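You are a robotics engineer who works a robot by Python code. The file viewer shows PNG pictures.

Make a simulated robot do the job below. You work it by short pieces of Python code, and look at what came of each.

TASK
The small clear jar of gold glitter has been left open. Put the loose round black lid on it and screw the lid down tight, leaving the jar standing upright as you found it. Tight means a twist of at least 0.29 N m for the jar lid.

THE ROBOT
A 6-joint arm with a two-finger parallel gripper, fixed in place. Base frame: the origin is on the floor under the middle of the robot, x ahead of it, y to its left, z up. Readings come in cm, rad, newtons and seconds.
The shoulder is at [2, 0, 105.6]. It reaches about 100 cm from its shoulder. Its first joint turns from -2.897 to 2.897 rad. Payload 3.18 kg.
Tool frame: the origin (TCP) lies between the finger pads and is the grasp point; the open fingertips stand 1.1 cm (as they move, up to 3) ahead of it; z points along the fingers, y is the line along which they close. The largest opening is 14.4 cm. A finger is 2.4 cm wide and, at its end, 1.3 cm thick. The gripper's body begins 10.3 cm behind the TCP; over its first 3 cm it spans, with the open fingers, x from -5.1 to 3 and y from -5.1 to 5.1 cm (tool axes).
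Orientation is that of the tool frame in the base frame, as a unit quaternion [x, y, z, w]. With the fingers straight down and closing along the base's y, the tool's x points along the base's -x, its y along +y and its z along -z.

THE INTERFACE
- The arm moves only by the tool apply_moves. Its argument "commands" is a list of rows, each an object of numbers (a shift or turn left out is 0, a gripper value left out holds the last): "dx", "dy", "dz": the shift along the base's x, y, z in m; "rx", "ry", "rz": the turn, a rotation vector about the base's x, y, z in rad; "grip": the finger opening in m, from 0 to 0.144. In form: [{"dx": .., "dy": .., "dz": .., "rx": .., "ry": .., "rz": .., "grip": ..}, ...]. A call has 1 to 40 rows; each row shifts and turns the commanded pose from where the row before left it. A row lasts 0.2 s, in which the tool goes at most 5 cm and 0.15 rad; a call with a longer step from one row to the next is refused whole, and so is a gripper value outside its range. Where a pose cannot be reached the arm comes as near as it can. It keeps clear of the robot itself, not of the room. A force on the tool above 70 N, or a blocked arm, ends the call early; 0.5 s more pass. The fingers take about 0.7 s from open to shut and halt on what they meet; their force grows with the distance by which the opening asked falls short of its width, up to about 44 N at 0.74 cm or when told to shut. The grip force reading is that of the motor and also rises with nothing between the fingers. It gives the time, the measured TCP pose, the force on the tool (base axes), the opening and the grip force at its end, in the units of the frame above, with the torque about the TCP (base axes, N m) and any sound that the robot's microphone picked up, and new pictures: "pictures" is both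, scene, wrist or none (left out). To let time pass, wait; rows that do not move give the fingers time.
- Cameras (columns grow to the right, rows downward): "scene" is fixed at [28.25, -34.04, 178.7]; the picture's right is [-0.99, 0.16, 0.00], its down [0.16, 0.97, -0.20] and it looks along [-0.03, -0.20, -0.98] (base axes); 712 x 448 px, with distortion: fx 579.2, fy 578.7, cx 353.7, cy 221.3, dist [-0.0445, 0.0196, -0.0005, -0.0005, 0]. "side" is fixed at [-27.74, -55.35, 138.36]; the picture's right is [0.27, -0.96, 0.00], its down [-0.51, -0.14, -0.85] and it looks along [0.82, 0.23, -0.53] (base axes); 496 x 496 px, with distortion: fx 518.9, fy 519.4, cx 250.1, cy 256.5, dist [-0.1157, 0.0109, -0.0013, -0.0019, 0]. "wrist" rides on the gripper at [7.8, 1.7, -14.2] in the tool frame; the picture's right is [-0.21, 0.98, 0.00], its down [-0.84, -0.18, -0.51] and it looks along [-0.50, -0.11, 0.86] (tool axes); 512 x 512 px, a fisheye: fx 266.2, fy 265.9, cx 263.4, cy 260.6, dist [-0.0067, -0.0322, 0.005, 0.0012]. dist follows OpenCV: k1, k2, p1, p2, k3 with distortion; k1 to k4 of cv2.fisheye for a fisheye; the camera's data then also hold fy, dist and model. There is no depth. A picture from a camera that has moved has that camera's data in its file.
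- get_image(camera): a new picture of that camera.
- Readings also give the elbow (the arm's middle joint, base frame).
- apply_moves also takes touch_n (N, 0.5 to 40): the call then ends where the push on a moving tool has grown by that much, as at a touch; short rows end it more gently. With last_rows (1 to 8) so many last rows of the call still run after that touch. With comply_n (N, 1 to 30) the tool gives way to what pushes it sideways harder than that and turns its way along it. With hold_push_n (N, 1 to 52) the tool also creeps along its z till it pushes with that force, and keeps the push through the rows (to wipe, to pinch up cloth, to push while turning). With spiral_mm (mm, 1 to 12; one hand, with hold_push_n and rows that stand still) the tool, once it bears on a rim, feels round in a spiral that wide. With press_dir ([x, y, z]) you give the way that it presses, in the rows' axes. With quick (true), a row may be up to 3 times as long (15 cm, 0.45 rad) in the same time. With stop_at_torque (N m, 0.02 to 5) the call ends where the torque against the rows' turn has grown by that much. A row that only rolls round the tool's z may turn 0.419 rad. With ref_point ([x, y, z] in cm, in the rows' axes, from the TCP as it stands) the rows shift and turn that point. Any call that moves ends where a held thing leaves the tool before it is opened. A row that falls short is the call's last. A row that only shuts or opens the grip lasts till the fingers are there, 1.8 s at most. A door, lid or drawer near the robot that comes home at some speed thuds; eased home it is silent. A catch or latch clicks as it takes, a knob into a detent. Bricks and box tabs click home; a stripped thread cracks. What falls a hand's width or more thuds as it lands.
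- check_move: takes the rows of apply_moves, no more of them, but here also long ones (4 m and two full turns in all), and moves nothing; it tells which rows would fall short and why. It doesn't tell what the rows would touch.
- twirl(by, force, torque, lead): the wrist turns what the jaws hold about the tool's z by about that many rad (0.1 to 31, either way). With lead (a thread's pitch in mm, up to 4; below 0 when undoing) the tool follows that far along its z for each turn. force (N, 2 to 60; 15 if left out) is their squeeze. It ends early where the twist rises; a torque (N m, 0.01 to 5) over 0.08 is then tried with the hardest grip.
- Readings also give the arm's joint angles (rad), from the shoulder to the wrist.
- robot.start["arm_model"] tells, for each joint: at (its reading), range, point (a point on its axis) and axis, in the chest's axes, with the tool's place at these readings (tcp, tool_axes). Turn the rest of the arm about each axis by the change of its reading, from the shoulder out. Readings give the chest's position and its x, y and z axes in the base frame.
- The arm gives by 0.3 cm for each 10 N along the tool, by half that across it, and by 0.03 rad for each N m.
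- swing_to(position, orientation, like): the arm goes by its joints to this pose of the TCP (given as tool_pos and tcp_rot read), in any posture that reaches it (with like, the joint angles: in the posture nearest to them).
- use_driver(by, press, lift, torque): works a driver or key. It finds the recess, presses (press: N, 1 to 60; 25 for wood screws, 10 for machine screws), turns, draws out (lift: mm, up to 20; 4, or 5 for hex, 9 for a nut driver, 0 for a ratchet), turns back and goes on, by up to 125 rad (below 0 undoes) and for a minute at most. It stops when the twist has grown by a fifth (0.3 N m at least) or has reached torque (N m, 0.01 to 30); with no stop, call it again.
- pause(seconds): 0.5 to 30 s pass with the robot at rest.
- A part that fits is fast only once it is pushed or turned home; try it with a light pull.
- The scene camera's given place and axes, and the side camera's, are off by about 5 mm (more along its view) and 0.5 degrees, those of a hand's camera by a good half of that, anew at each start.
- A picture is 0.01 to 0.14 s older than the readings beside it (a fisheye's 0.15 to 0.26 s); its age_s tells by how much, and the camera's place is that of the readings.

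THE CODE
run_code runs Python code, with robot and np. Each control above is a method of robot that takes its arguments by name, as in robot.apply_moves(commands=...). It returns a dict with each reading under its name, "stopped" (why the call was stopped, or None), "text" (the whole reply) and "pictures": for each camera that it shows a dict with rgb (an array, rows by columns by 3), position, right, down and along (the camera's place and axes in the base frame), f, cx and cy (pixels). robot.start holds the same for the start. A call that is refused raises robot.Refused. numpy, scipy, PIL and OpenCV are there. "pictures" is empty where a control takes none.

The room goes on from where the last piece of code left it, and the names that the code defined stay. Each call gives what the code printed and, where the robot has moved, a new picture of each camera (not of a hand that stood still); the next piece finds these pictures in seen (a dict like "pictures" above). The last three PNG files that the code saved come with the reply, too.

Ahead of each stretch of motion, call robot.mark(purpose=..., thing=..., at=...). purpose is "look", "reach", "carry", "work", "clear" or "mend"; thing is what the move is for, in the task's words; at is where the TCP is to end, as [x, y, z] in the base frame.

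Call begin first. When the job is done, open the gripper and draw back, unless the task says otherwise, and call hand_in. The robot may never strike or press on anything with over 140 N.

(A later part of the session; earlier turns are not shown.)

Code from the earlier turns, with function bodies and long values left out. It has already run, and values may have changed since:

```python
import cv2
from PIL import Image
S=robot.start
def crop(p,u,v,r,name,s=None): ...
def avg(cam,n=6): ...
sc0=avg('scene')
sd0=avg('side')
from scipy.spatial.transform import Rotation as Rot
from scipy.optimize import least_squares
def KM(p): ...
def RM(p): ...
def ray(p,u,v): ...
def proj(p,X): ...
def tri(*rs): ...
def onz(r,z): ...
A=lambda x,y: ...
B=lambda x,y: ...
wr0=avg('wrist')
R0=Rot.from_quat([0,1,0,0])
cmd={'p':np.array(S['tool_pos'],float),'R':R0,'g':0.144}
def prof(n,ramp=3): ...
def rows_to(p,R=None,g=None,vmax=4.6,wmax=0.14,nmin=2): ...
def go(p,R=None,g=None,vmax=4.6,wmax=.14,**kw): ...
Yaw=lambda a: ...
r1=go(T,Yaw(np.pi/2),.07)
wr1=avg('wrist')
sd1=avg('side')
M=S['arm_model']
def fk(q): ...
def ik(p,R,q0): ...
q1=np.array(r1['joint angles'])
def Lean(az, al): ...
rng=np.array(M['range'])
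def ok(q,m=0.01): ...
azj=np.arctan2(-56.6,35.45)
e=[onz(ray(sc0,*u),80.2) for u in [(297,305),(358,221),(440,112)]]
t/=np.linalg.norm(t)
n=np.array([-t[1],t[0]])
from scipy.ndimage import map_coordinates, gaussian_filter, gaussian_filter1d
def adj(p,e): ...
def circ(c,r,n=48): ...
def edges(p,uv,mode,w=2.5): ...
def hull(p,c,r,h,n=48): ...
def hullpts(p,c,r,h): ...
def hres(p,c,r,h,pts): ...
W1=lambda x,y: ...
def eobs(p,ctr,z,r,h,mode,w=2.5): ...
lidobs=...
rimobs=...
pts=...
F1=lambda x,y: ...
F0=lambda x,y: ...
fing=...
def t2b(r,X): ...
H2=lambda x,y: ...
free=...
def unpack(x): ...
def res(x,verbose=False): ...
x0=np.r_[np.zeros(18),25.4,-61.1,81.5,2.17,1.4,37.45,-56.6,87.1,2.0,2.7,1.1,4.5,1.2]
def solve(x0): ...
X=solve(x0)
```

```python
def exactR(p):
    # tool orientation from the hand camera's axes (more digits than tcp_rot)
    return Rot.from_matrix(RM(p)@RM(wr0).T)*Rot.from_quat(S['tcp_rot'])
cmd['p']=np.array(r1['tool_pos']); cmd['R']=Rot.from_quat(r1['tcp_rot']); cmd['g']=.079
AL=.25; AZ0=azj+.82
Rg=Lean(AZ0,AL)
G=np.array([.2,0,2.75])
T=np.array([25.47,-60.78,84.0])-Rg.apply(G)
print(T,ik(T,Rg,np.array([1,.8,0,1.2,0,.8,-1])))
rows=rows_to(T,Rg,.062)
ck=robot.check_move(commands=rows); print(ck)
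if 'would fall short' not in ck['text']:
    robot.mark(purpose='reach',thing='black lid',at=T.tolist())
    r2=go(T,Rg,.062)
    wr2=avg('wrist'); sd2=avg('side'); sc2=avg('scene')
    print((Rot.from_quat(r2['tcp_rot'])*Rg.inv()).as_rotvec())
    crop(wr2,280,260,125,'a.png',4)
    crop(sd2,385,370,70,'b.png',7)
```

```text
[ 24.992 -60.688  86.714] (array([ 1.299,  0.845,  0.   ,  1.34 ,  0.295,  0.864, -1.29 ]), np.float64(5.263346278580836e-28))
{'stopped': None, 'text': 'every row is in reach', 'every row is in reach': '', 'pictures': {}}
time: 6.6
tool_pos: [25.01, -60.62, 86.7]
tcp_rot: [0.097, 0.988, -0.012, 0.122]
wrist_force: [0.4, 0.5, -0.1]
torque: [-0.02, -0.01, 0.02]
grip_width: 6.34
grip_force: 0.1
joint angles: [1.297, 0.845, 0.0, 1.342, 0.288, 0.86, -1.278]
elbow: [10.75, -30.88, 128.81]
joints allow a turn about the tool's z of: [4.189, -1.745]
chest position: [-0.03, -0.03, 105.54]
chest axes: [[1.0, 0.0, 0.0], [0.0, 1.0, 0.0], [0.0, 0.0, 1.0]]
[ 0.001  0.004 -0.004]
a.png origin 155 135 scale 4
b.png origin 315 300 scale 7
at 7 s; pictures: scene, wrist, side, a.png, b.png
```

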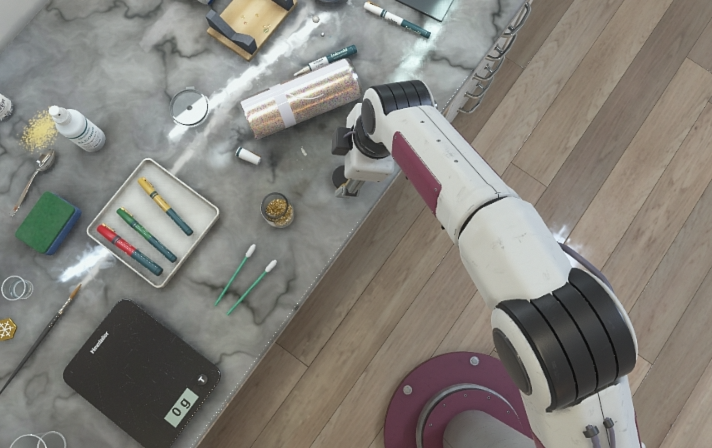

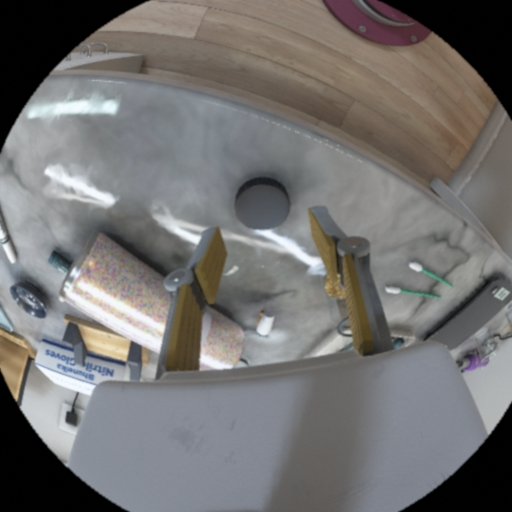

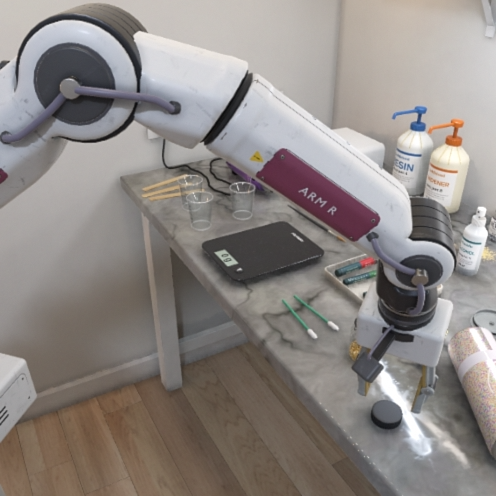

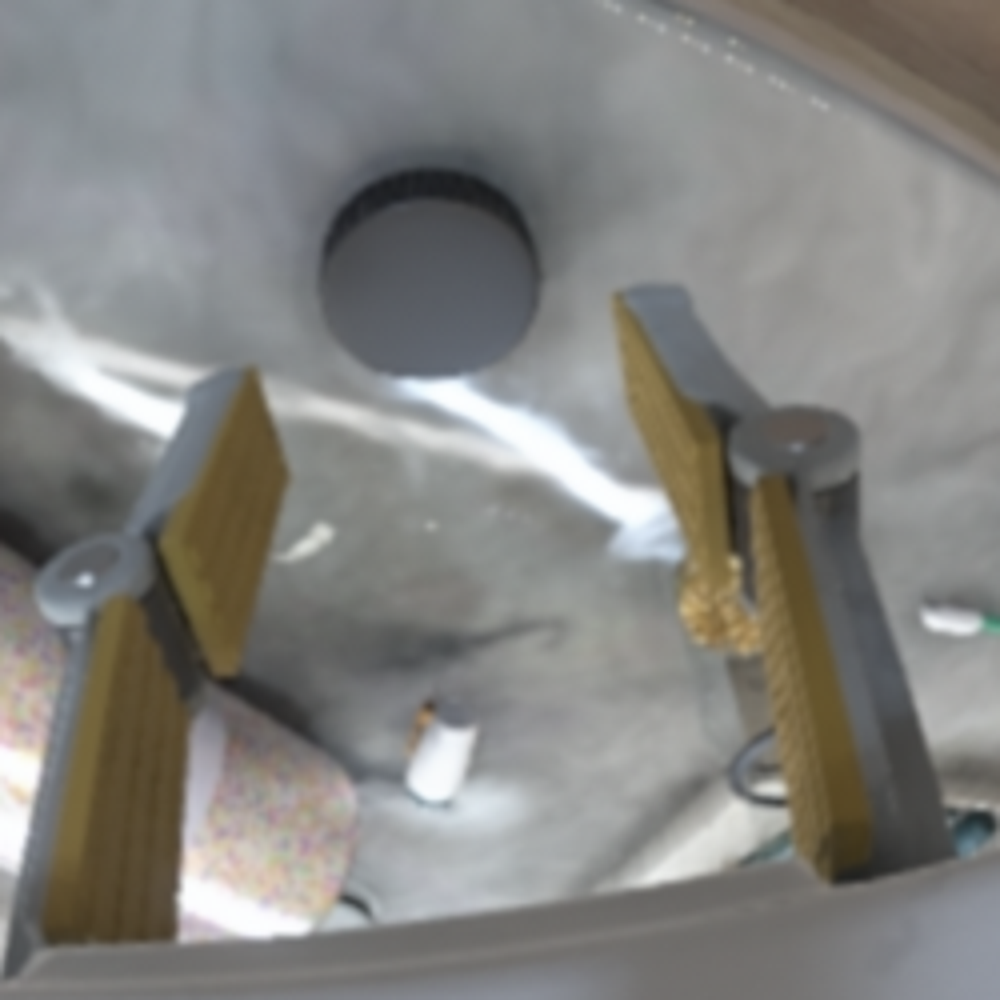

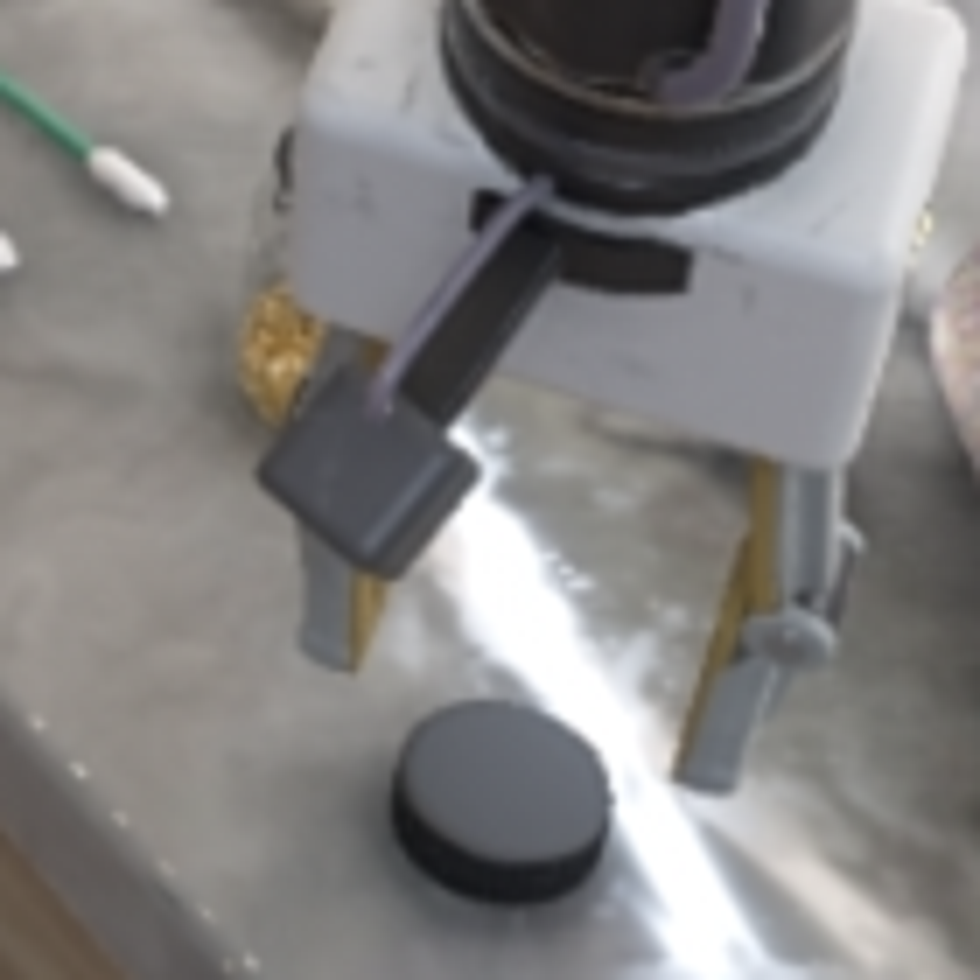

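```python
F2=lambda x,y:(155+x/4-.5,135+y/4-.5); B2=lambda x,y:(315+x/7-.5,300+y/7-.5); B1=lambda x,y:(295+x/5-.5,260+y/5-.5)
lidobs.append(('wr',wr2,eobs(wr2,F2(429,285),80.95,2.19,1.3,'edge')))
pts[0].append(('wr',wr2,F2(431,526))); pts[2].append(('wr',wr2,F2(307,543)))
free[3].append(('wr',wr2,F2(953,620)))
fing=[(wr1,r1,[F1(*a) for a in [(211,298),(249,405),(660,208),(672,325)]]),
      (wr0,S,[F0(*a) for a in [(185,420),(218,497),(818,296),(821,388)]]),
      (wr2,r2,[F2(*a) for a in [(256,366),(290,475),(613,295),(628,408)]])]
sfing=[(sd2,r2,2,[(1,1),(1,-1)],[B2(357,674),B2(673,783)]),(sd1,r1,0,[(1,-1),(-1,-1)],[B1(233,335),B1(163,311)])]
def unpack(x): return dict(sc=x[:6],sd=x[6:12],wr=x[12:18]),x[18:23],x[23:27],x[27:32]
def res(x,verbose=False):
    E,L,J,Fp=unpack(x); o=[]
    o.append(np.r_[E['sc']/[.5,.5,.8,.009,.009,.009],E['sd']/[.5,.5,.8,.009,.009,.009],E['wr']/[.25,.25,.35,.005,.005,.005]])
    for k,p,u in lidobs: o.append(hres(adj(p,E[k]),L[:3],L[3],L[4],u)/1.2)
    for k,p,u in rimobs: o.append(hres(adj(p,E[k]),J[:3],J[3],0,u)/1.2)
    for f in pts+free:
        qs=[(adj(p,E[k]),u) for k,p,u in f]; rs=[ray(q,*u) for q,u in qs]; X,_=tri(*rs)
        ws=[(q['f']/np.linalg.norm(X-q['position']))**2 for q,u in qs]
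        Am=sum(w*(np.eye(3)-np.outer(d,d)) for w,(a,d) in zip(ws,rs)); b=sum(w*(np.eye(3)-np.outer(d,d))@a for w,(a,d) in zip(ws,rs)); X=np.linalg.solve(Am,b)
        o.append(np.concatenate([(proj(q,X)[0]-u)/.5 for q,u in qs]))
        if any(f is g for g in pts): o.append(np.array([(X[2]-(L[2]-L[4]))/.15]))
        if verbose: print(X)
    for i,(p,r,u) in enumerate(fing):
        w=r['grip_width']/2+Fp[4]; X=[[sx*Fp[3],sy*w,Fp[i]] for sy in(-1,1) for sx in (1,-1)]
        o.append(((proj(adj(p,E['wr']),t2b(r,X))-u)/.8).ravel())
    for p,r,i,ss,u in sfing:
        w=r['grip_width']/2+Fp[4]; X=[[sx*Fp[3],sy*w,Fp[i]] for sx,sy in ss]
        o.append(((proj(adj(p,E['sd']),t2b(r,X))-u)/.5).ravel())
    o.append(np.array([(Fp[1]-1.1)/.2,(Fp[3]-1.2)/.1,Fp[4]/.1]))
    if verbose: print([round(float(np.sqrt(np.mean(a**2))),2) for a in o])
    return np.concatenate(o)
X=solve(np.r_[X[:27],2.7,1.1,2.8,1.2,0])
```

```text
[ 32.727 -63.745  80.151]
[ 33.377 -65.459  80.218]
[ 32.02  -66.856  80.076]
[ 14.69  -16.01    3.552]
[ -6.463 -21.237   2.925]
[-21.319  -5.811   3.344]
[ 43.246 -50.536  80.604]
[ 40.13  -47.404  80.584]
[0.75, 0.16, 0.13, 0.27, 0.3, 0.24, 0.12, 0.21, 0.62, 0.23, 0.28, 0.22, 0.79, 0.73, 0.32, 0.11, 0.19, 0.72, 0.05, 0.38, 0.81, 0.86, 0.5, 0.62, 0.51]
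({'sc': array([ 0.29 ,  0.05 ,  0.255, -0.006, -0.001, -0.014]), 'sd': array([-0.231, -0.034,  0.968, -0.005,  0.003, -0.014]), 'wr': array([ 0.022,  0.242, -0.07 , -0.006, -0.   , -0.   ])}, array([ 25.535, -60.794,  81.434,   2.162,   1.248]), array([ 37.504, -56.196,  86.815,   2.021]), array([ 2.664,  1.062,  2.491,  1.113, -0.007]))
sd [0.052 0.097 0.148 0.003 0.002 0.002 0.04  0.033 0.139 0.016 0.085 0.076
 0.039 0.168 0.016 0.165 0.16  0.177 0.019 0.026]
at 7 s; pictures: none, as the robot has not moved
```

```python
G=np.array([.2,0,2.62])
T=np.array([25.53,-60.82,80.45])-Rg.apply(G)
robot.mark(purpose='reach',thing='black lid',at=T.tolist())
r3=go(T,Rg,.054,touch_n=3)
wr3=avg('wrist'); sd3=avg('side')
print(T,(Rot.from_quat(r3['tcp_rot'])*Rg.inv()).as_rotvec())
crop(wr3,270,240,62,'a.png',8)
crop(sd3,385,405,40,'b.png',12)
```

```text
time: 8.5
tool_pos: [25.1, -60.63, 83.17]
tcp_rot: [0.098, 0.988, -0.013, 0.122]
wrist_force: [0.5, 0.8, -0.5]
torque: [-0.01, 0.03, -0.01]
grip_width: 5.4
grip_force: 0.0
joint angles: [1.295, 0.895, 0.0, 1.356, 0.305, 0.798, -1.3]
elbow: [11.32, -31.85, 127.16]
joints allow a turn about the tool's z of: [4.189, -1.571]
chest position: [-0.03, -0.03, 105.54]
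chest axes: [[1.0, 0.0, 0.0], [0.0, 1.0, 0.0], [0.0, 0.0, 1.0]]
[ 25.084 -60.734  83.038] [-0.001  0.004 -0.007]
a.png origin 208 178 scale 8
b.png origin 345 365 scale 12
at 9 s; pictures: scene, wrist, side, a.png, b.png
```

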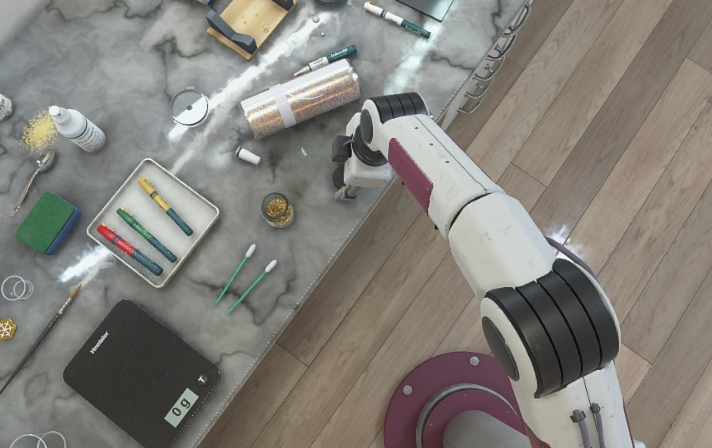

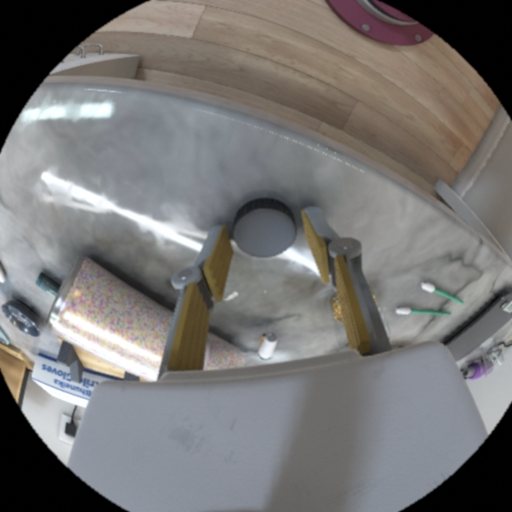

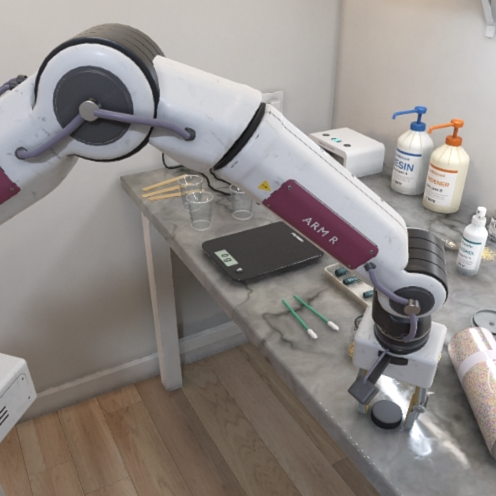

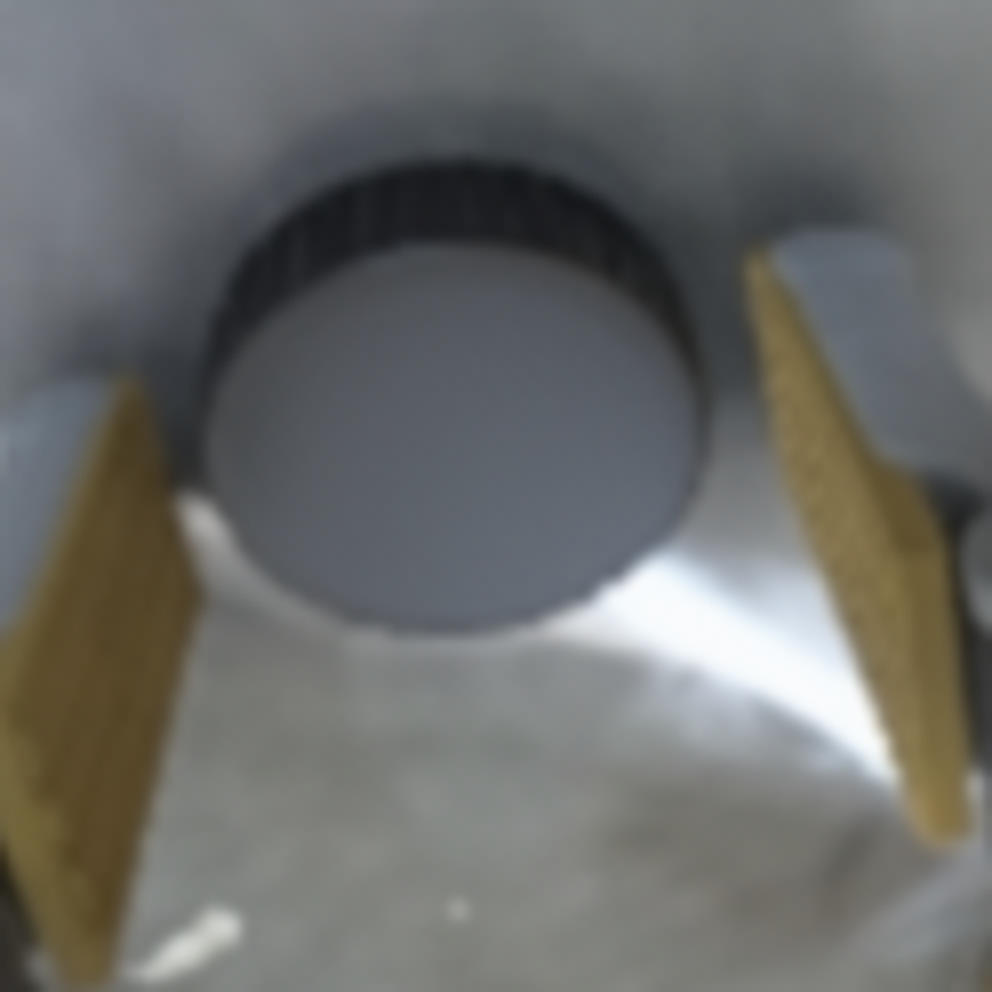

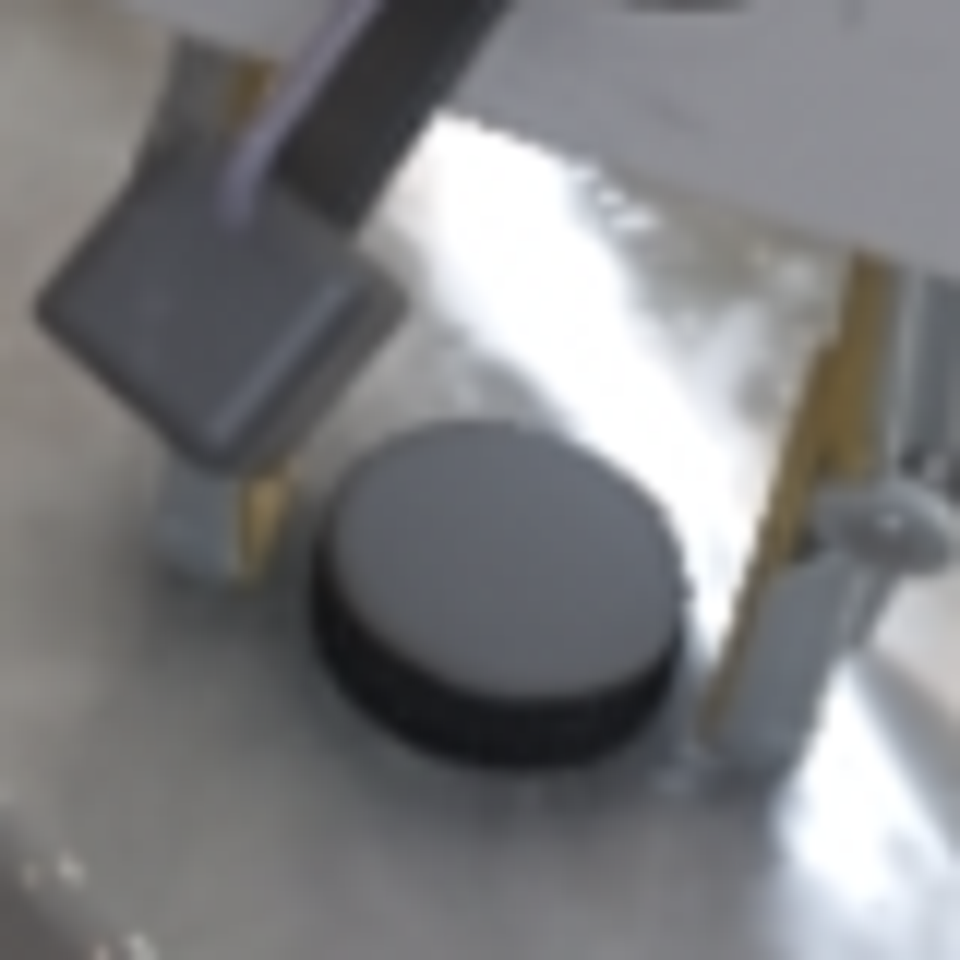

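```python
F3=lambda x,y:(208+x/8-.5,178+y/8-.5); B3=lambda x,y:(345+x/12-.5,365+y/12-.5)
lidobs.append(('wr',wr3,eobs(wr3,F3(453,440),81.43,2.16,1.3,'edge')))
pts[0].append(('wr',wr3,F3(457,909)))
X=solve(X); E,L,J,Fp=unpack(X)
def b2t(r,P): return Rot.from_quat(r['tcp_rot']).inv().apply(np.array(P)-np.array(r['tool_pos']))
for a,b in [((135,370),(697,742)),((745,255),(258,585))]:
    P,e=tri(ray(adj(wr3,E['wr']),*F3(*a)),ray(adj(sd3,E['sd']),*B3(*b))); print(P,e,b2t(r3,P))
    for rr in (ray(adj(wr3,E['wr']),*F3(*a)),ray(adj(sd3,E['sd']),*B3(*b))):
        o=b2t(r3,rr[0]); d=b2t(r3,rr[0]+rr[1])-o; Q=o+d*(1.15-o[0])/d[0]; print('  ',Q,t2b(r3,Q))
print(b2t(r3,L[:3]))
```

```text
[ 32.844 -63.778  79.982]
[ 33.45  -65.479  80.199]
[ 32.085 -66.893  80.075]
[ 14.538 -15.963   3.381]
[ -6.659 -21.228   2.796]
[-21.551  -5.802   3.304]
[ 43.309 -50.5    80.636]
[ 40.185 -47.348  80.615]
[0.73, 0.18, 0.17, 0.32, 0.53, 0.72, 0.23, 0.12, 0.21, 1.22, 1.23, 0.36, 0.22, 0.92, 0.61, 0.31, 0.17, 0.26, 0.83, 0.01, 0.33, 1.09, 0.74, 0.99, 0.5, 0.74]
({'sc': array([ 0.144,  0.121,  0.029, -0.005, -0.   , -0.016]), 'sd': array([-0.184, -0.189,  0.614, -0.006,  0.002, -0.013]), 'wr': array([-0.032,  0.348, -0.137, -0.004,  0.001, -0.   ])}, array([ 25.583, -60.81 ,  81.32 ,   2.186,   1.154]), array([ 37.582, -56.173,  86.838,   2.026]), array([ 2.525,  0.916,  2.365,  1.114, -0.021]))
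sd [0.051 0.112 0.175 0.003 0.002 0.002 0.041 0.031 0.159 0.016 0.086 0.076
 0.04  0.197 0.015 0.199 0.202 0.217 0.02  0.026]
[ 24.379 -63.274  80.186] [np.float64(0.04724680535565813), np.float64(0.04724680535565785)] [ 0.909 -2.729  2.853]
   [ 1.15  -2.577  2.333] [ 24.056 -63.053  80.632]
   [ 1.15  -2.766  2.309] [ 24.013 -63.237  80.656]
[ 25.412 -57.975  80.259] [np.float64(0.03267426674211662), np.float64(0.032674266742109)] [0.917 2.669 2.766]
   [1.15  2.658 2.175] [ 25.047 -57.913  80.776]
   [1.15  2.588 2.311] [ 25.066 -57.988  80.644]
[-0.043 -0.078  1.918]
at 9 s; pictures: none, as the robot has not moved
```

```python
robot.mark(purpose='reach',thing='black lid',at=[25.1,-60.7,82.8])
r4=robot.apply_moves(commands=[{'dz':-.001}]*4,touch_n=2)
print(r4['text'])
```

```text
time: 9.7
tool_pos: [25.1, -60.64, 83.12]
tcp_rot: [0.098, 0.988, -0.013, 0.122]
wrist_force: [-0.4, -0.1, 0.4]
torque: [0.01, -0.02, 0.0]
grip_width: 5.4
grip_force: 0.1
joint angles: [1.295, 0.897, 0.0, 1.354, 0.307, 0.798, -1.3]
elbow: [11.32, -31.85, 127.16]
joints allow a turn about the tool's z of: [4.189, -1.571]
chest position: [-0.03, -0.03, 105.54]
chest axes: [[1.0, 0.0, 0.0], [0.0, 1.0, 0.0], [0.0, 0.0, 1.0]]
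stopped in row 3: the force on the tool changed by as much as was asked; the commanded pose now lies on the row's line, as far along as the tool got
at 10 s; pictures: scene, wrist, side
```

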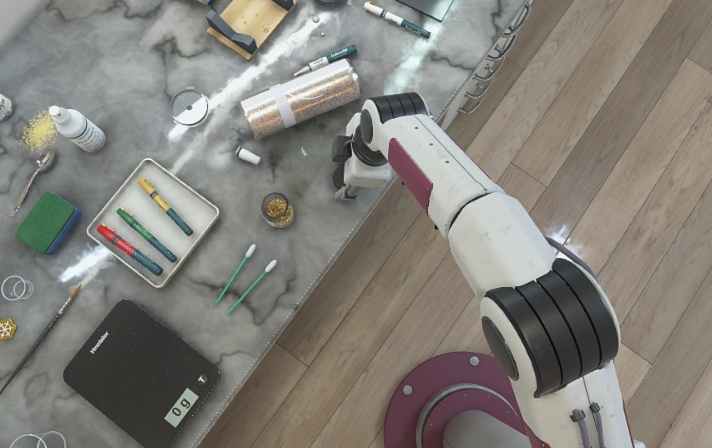

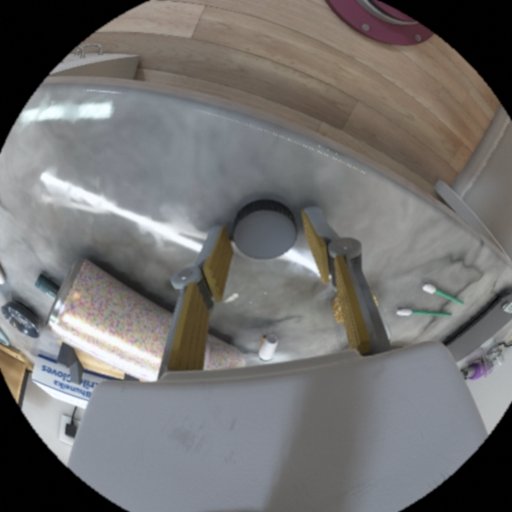

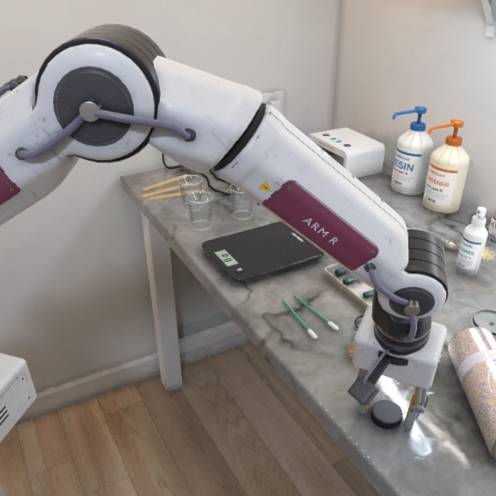

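```python
robot.mark(purpose='reach',thing='black lid',at=[25.1,-60.65,83.2])
r5=robot.apply_moves(commands=[{'dz':.0007,'grip':.048},{'grip':.038},{}])
print(r5['text'])
wr5=avg('wrist'); sd5=avg('side')
crop(wr5,270,240,62,'a.png',8)
crop(sd5,385,405,40,'b.png',12)
```

```text
time: 10.8
tool_pos: [25.1, -60.63, 83.15]
tcp_rot: [0.097, 0.988, -0.012, 0.122]
wrist_force: [0.1, -0.3, -0.3]
mean force: [-0.57, 0.18, 0.07]
torque: [0.03, 0.02, 0.03]
grip_width: 4.34
grip_force: 25.7
joint angles: [1.295, 0.897, 0.0, 1.354, 0.307, 0.799, -1.3]
elbow: [11.32, -31.85, 127.16]
joints allow a turn about the tool's z of: [4.189, -1.571]
chest position: [-0.03, -0.03, 105.54]
chest axes: [[1.0, 0.0, 0.0], [0.0, 1.0, 0.0], [0.0, 0.0, 1.0]]
a.png origin 208 178 scale 8
b.png origin 345 365 scale 12
at 11 s; pictures: scene, wrist, side, a.png, b.png
```

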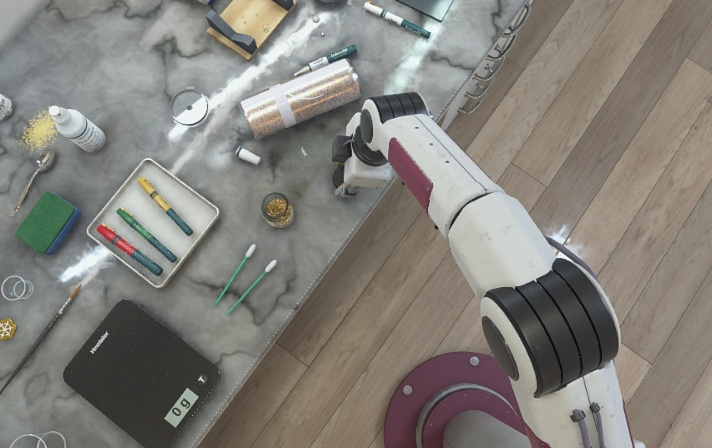

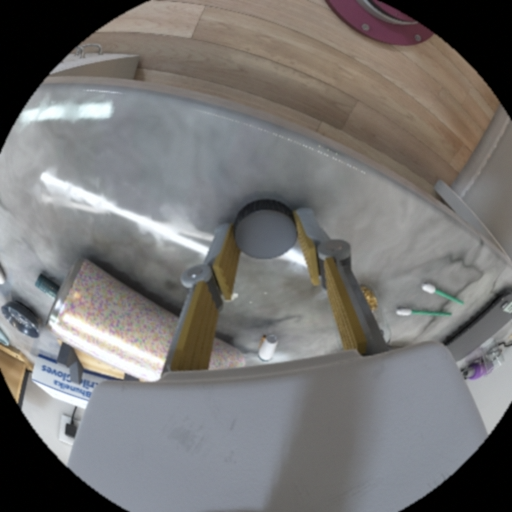

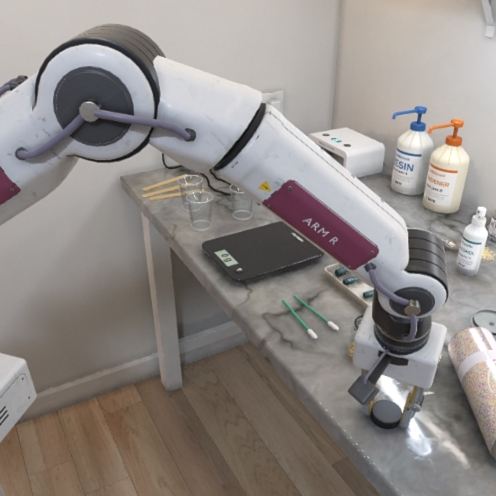

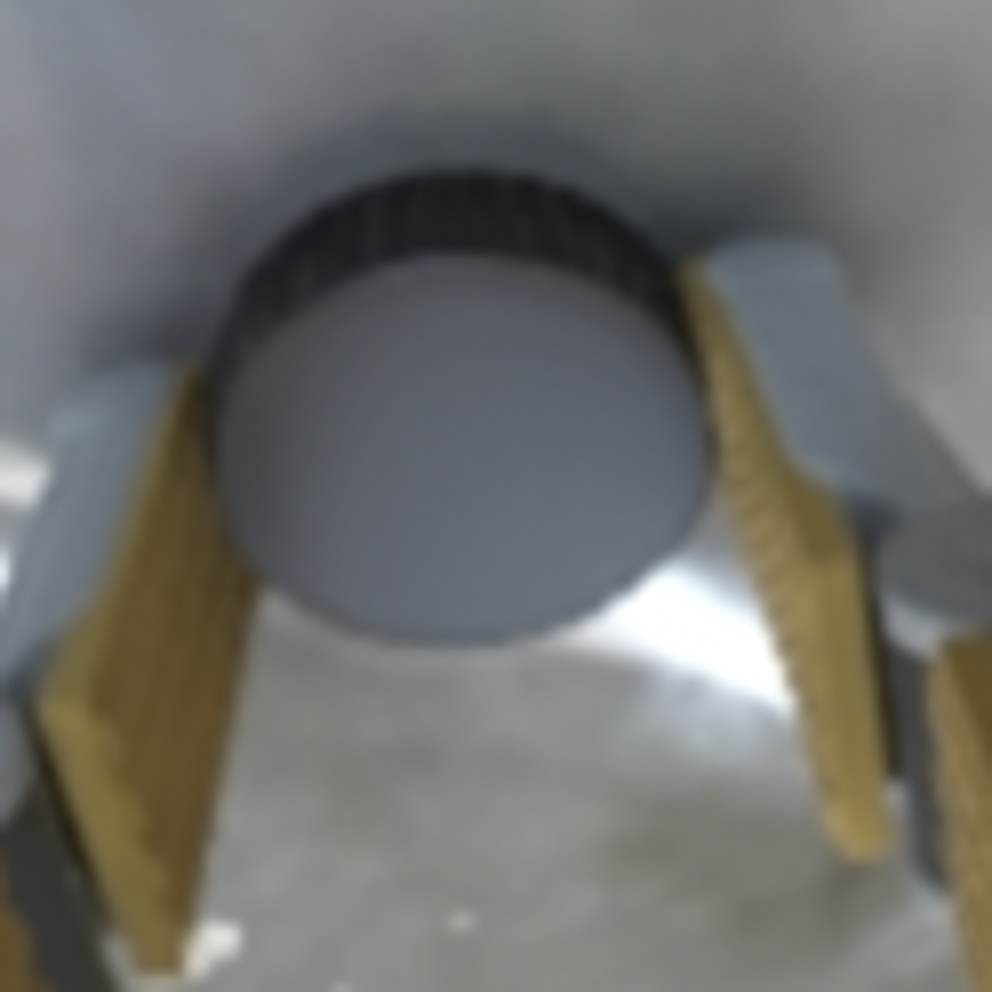

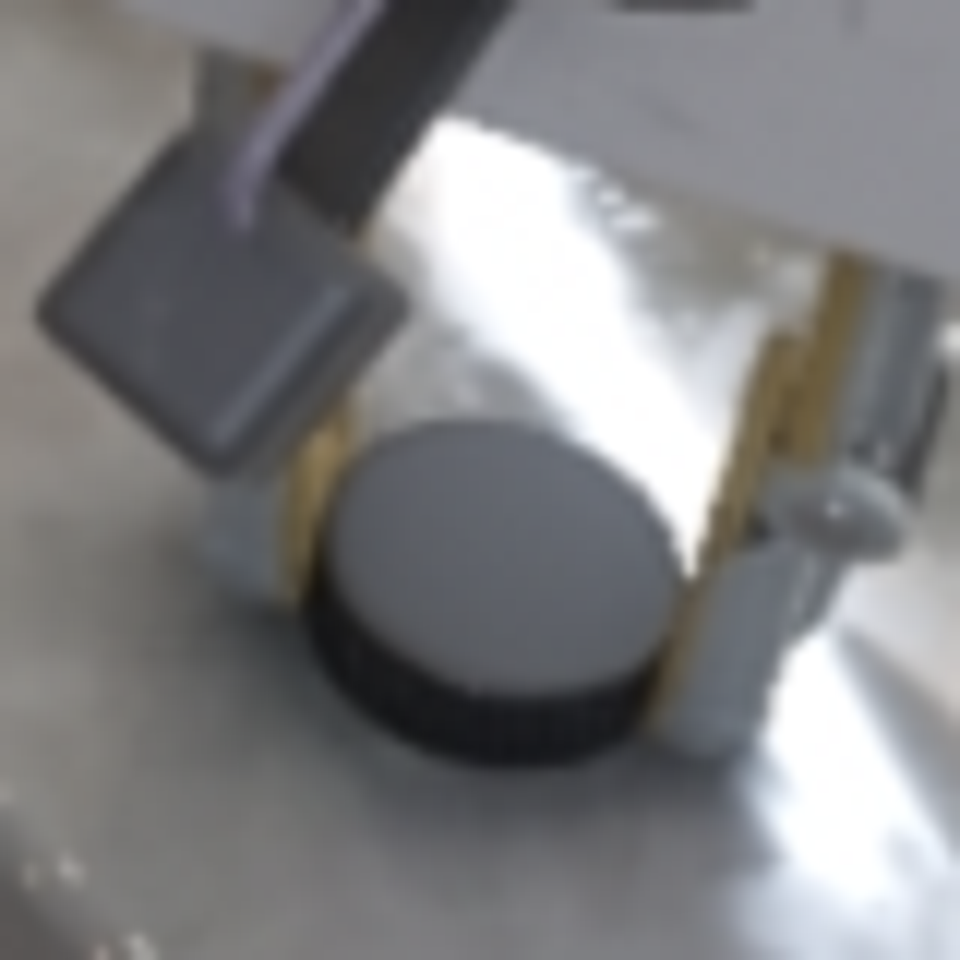

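```python
D=np.array([37.55-25.57,-56.18+60.76,7.8])
ctrl=np.array([[0,0,0],[0,0,8.2],[D[0]*.2,D[1]*.2,8.6],D])
tt=np.linspace(0,1,400)[:,None]
C=(1-tt)**3*ctrl[0]+3*(1-tt)**2*tt*ctrl[1]+3*(1-tt)*tt**2*ctrl[2]+tt**3*ctrl[3]
sl=np.r_[0,np.cumsum(np.linalg.norm(np.diff(C,axis=0),axis=1))]
ss=np.r_[0,np.cumsum(prof(11))]*sl[-1]
P=np.c_[[np.interp(ss,sl,C[:,i]) for i in range(3)]].T; print(P)
rows=[dict(zip(['dx','dy','dz'],map(float,d/100))) for d in np.diff(P,axis=0)]
ck=robot.check_move(commands=rows); print(ck['text'])
if 'would fall short' not in ck['text']:
    robot.mark(purpose='carry',thing='black lid',at=(np.array(r5['tool_pos'])+D).tolist())
    r6=robot.apply_moves(commands=rows); print(r6['text'])
    wr6=avg('wrist'); sd6=avg('side'); sc6=avg('scene')
    crop(wr6,265,210,62,'a.png',8)
    crop(sd6,367,330,40,'b.png',12)
    crop(sc6,278,208,40,'c.png',12)
```

```text
[[ 0.     0.     0.   ]
 [ 0.003  0.001  0.514]
 [ 0.045  0.017  1.761]
 [ 0.264  0.101  3.728]
 [ 0.948  0.362  5.794]
 [ 2.421  0.926  7.289]
 [ 4.383  1.676  7.921]
 [ 6.433  2.459  8.081]
 [ 8.49   3.246  8.042]
 [10.339  3.952  7.929]
 [11.501  4.397  7.839]
 [11.98   4.58   7.8  ]]
every row is in reach
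time: 13.6
tool_pos: [37.1, -56.03, 91.01]
tcp_rot: [0.098, 0.987, -0.013, 0.124]
wrist_force: [-0.2, -0.6, -0.9]
torque: [-0.02, 0.0, -0.01]
grip_width: 4.34
grip_force: 25.6
joint angles: [1.089, 0.798, 0.0, 1.3, 0.248, 0.899, -1.03]
elbow: [16.37, -27.19, 130.54]
joints allow a turn about the tool's z of: [4.014, -1.92]
chest position: [-0.03, -0.03, 105.54]
chest axes: [[1.0, 0.0, 0.0], [0.0, 1.0, 0.0], [0.0, 0.0, 1.0]]
a.png origin 203 148 scale 8
b.png origin 327 290 scale 12
c.png origin 238 168 scale 12
at 14 s; pictures: scene, wrist, side, a.png, b.png, c.png
```

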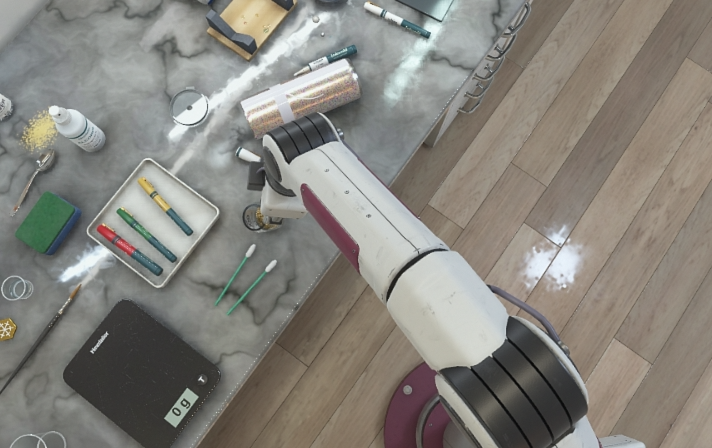

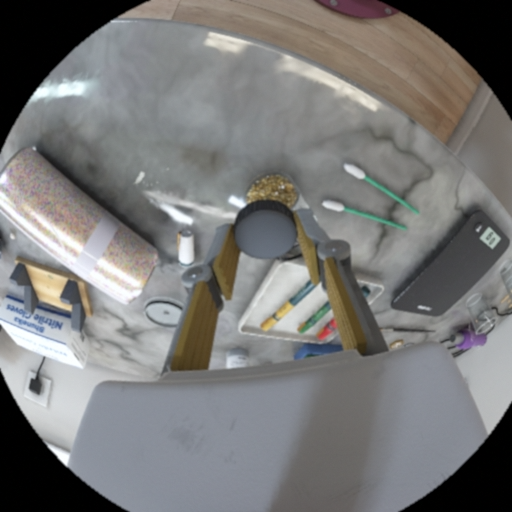

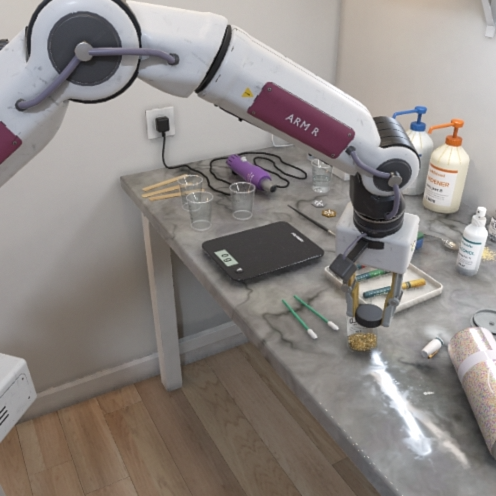

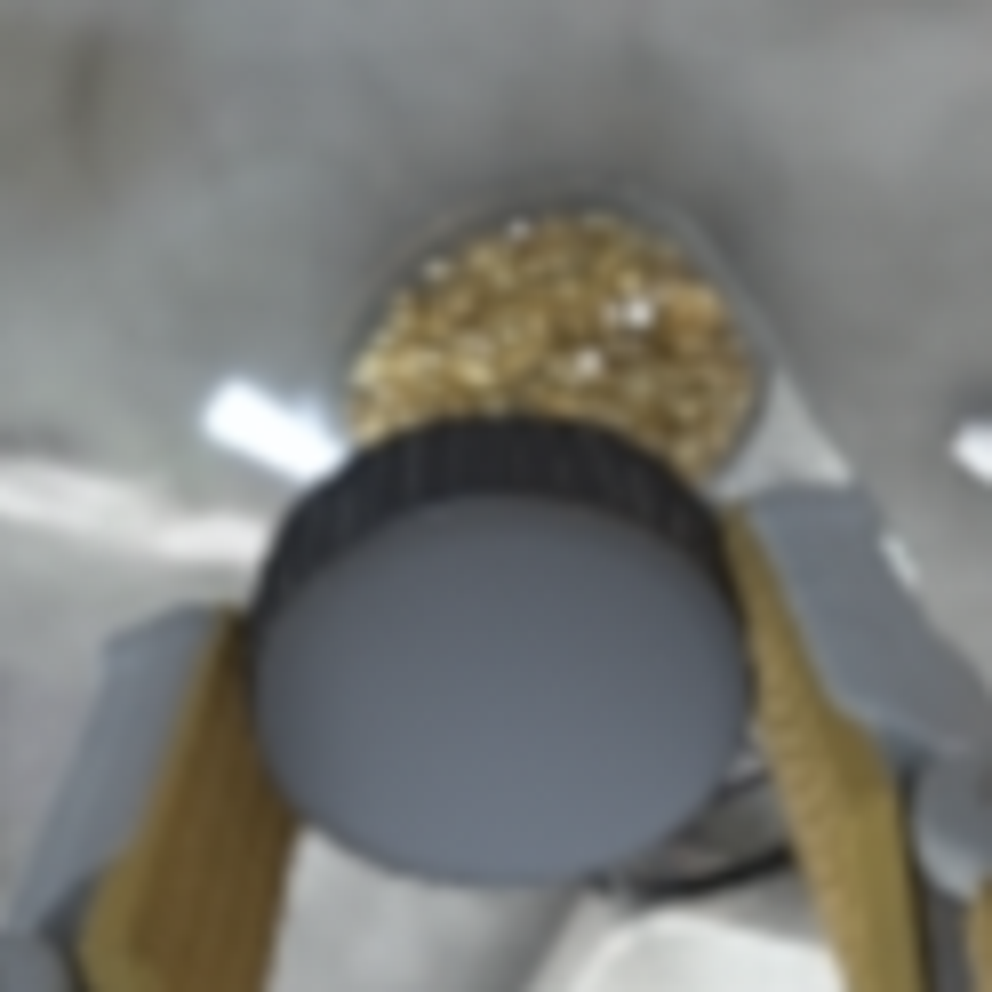

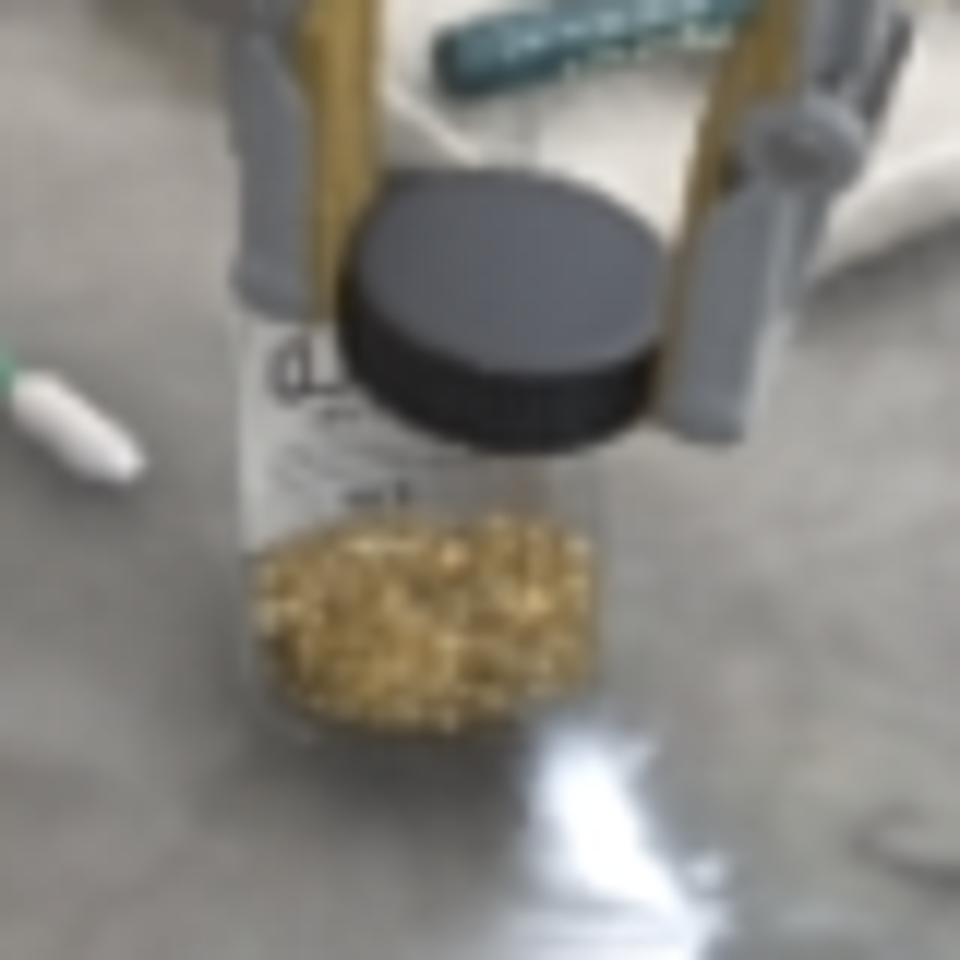

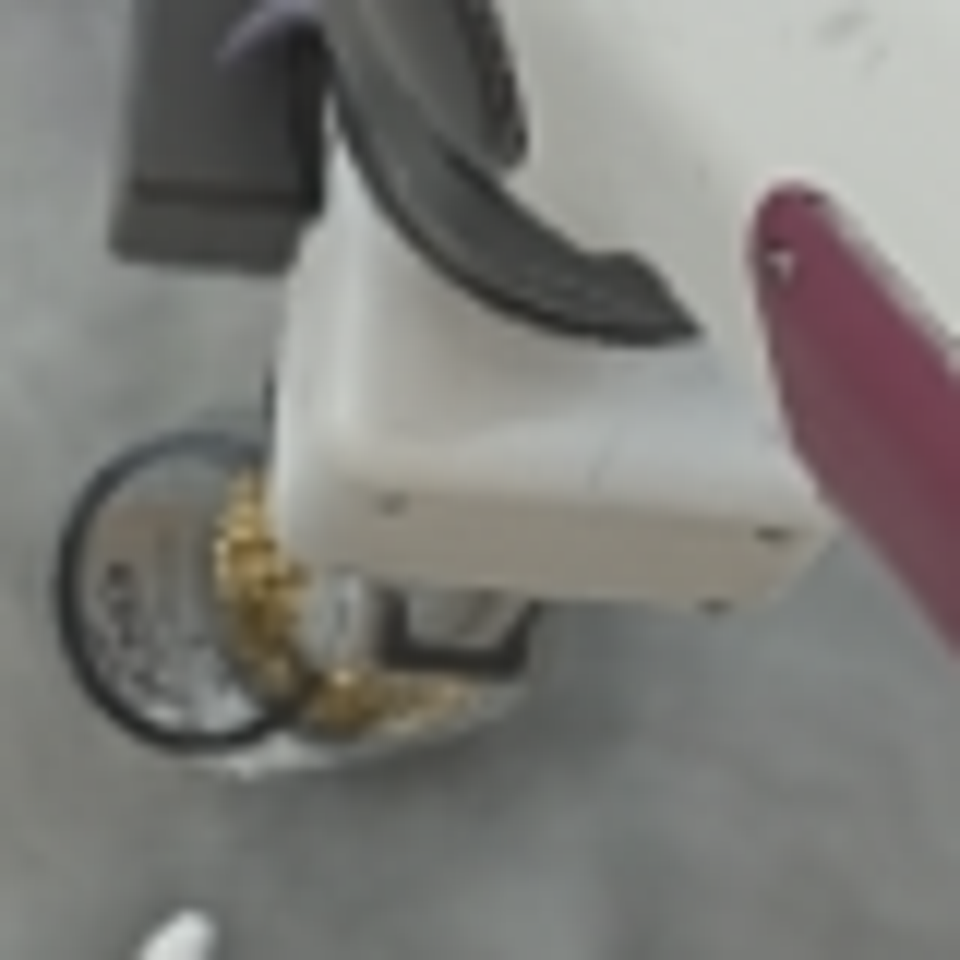

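```python
wr6=avg('wrist',12); sd6=avg('side',12); sc6=avg('scene',12)
def cr(p,u,v,r,s,lo=0,hi=255):
    im=p['rgb'] if isinstance(p,dict) else p
    c=np.clip((im[v-r:v+r,u-r:u+r].astype(float)-lo)/(hi-lo)*255,0,255).astype(np.uint8)
    return cv2.resize(c,None,fx=s,fy=s,interpolation=cv2.INTER_CUBIC)
Image.fromarray(np.hstack([cr(sd0,367,330,40,10,60,220),cr(sd6,367,330,40,10,60,220)])).save('a.png')
Image.fromarray(np.hstack([cr(sc0,268,210,40,10,50,190),cr(sc6,268,210,40,10,50,190)])).save('b.png')
Image.fromarray(np.hstack([cr(wr1,148,203,50,8,60,200),cr(wr6,275,220,50,8,40,200)])).save('c.png')
C6=lambda x,y:(238+x/12-.5,168+y/12-.5); B6=lambda x,y:(327+x/12-.5,290+y/12-.5)
sca=adj(sc6,E['sc']); sda=adj(sd6,E['sd'])
for z in (86,87,88): print(onz(ray(sca,*C6(203,592)),z))
print('lid pred in side',(proj(sda,L[:3]+np.array(r6['tool_pos'])-r5['tool_pos'])-[327-.5,290-.5])*12)
```

```text
[ 41.184 -54.927  86.   ]
[ 41.043 -54.7    87.   ]
[ 40.902 -54.473  88.   ]
lid pred in side [[524.051 267.565]]
at 14 s; pictures: a.png, b.png, c.png
```

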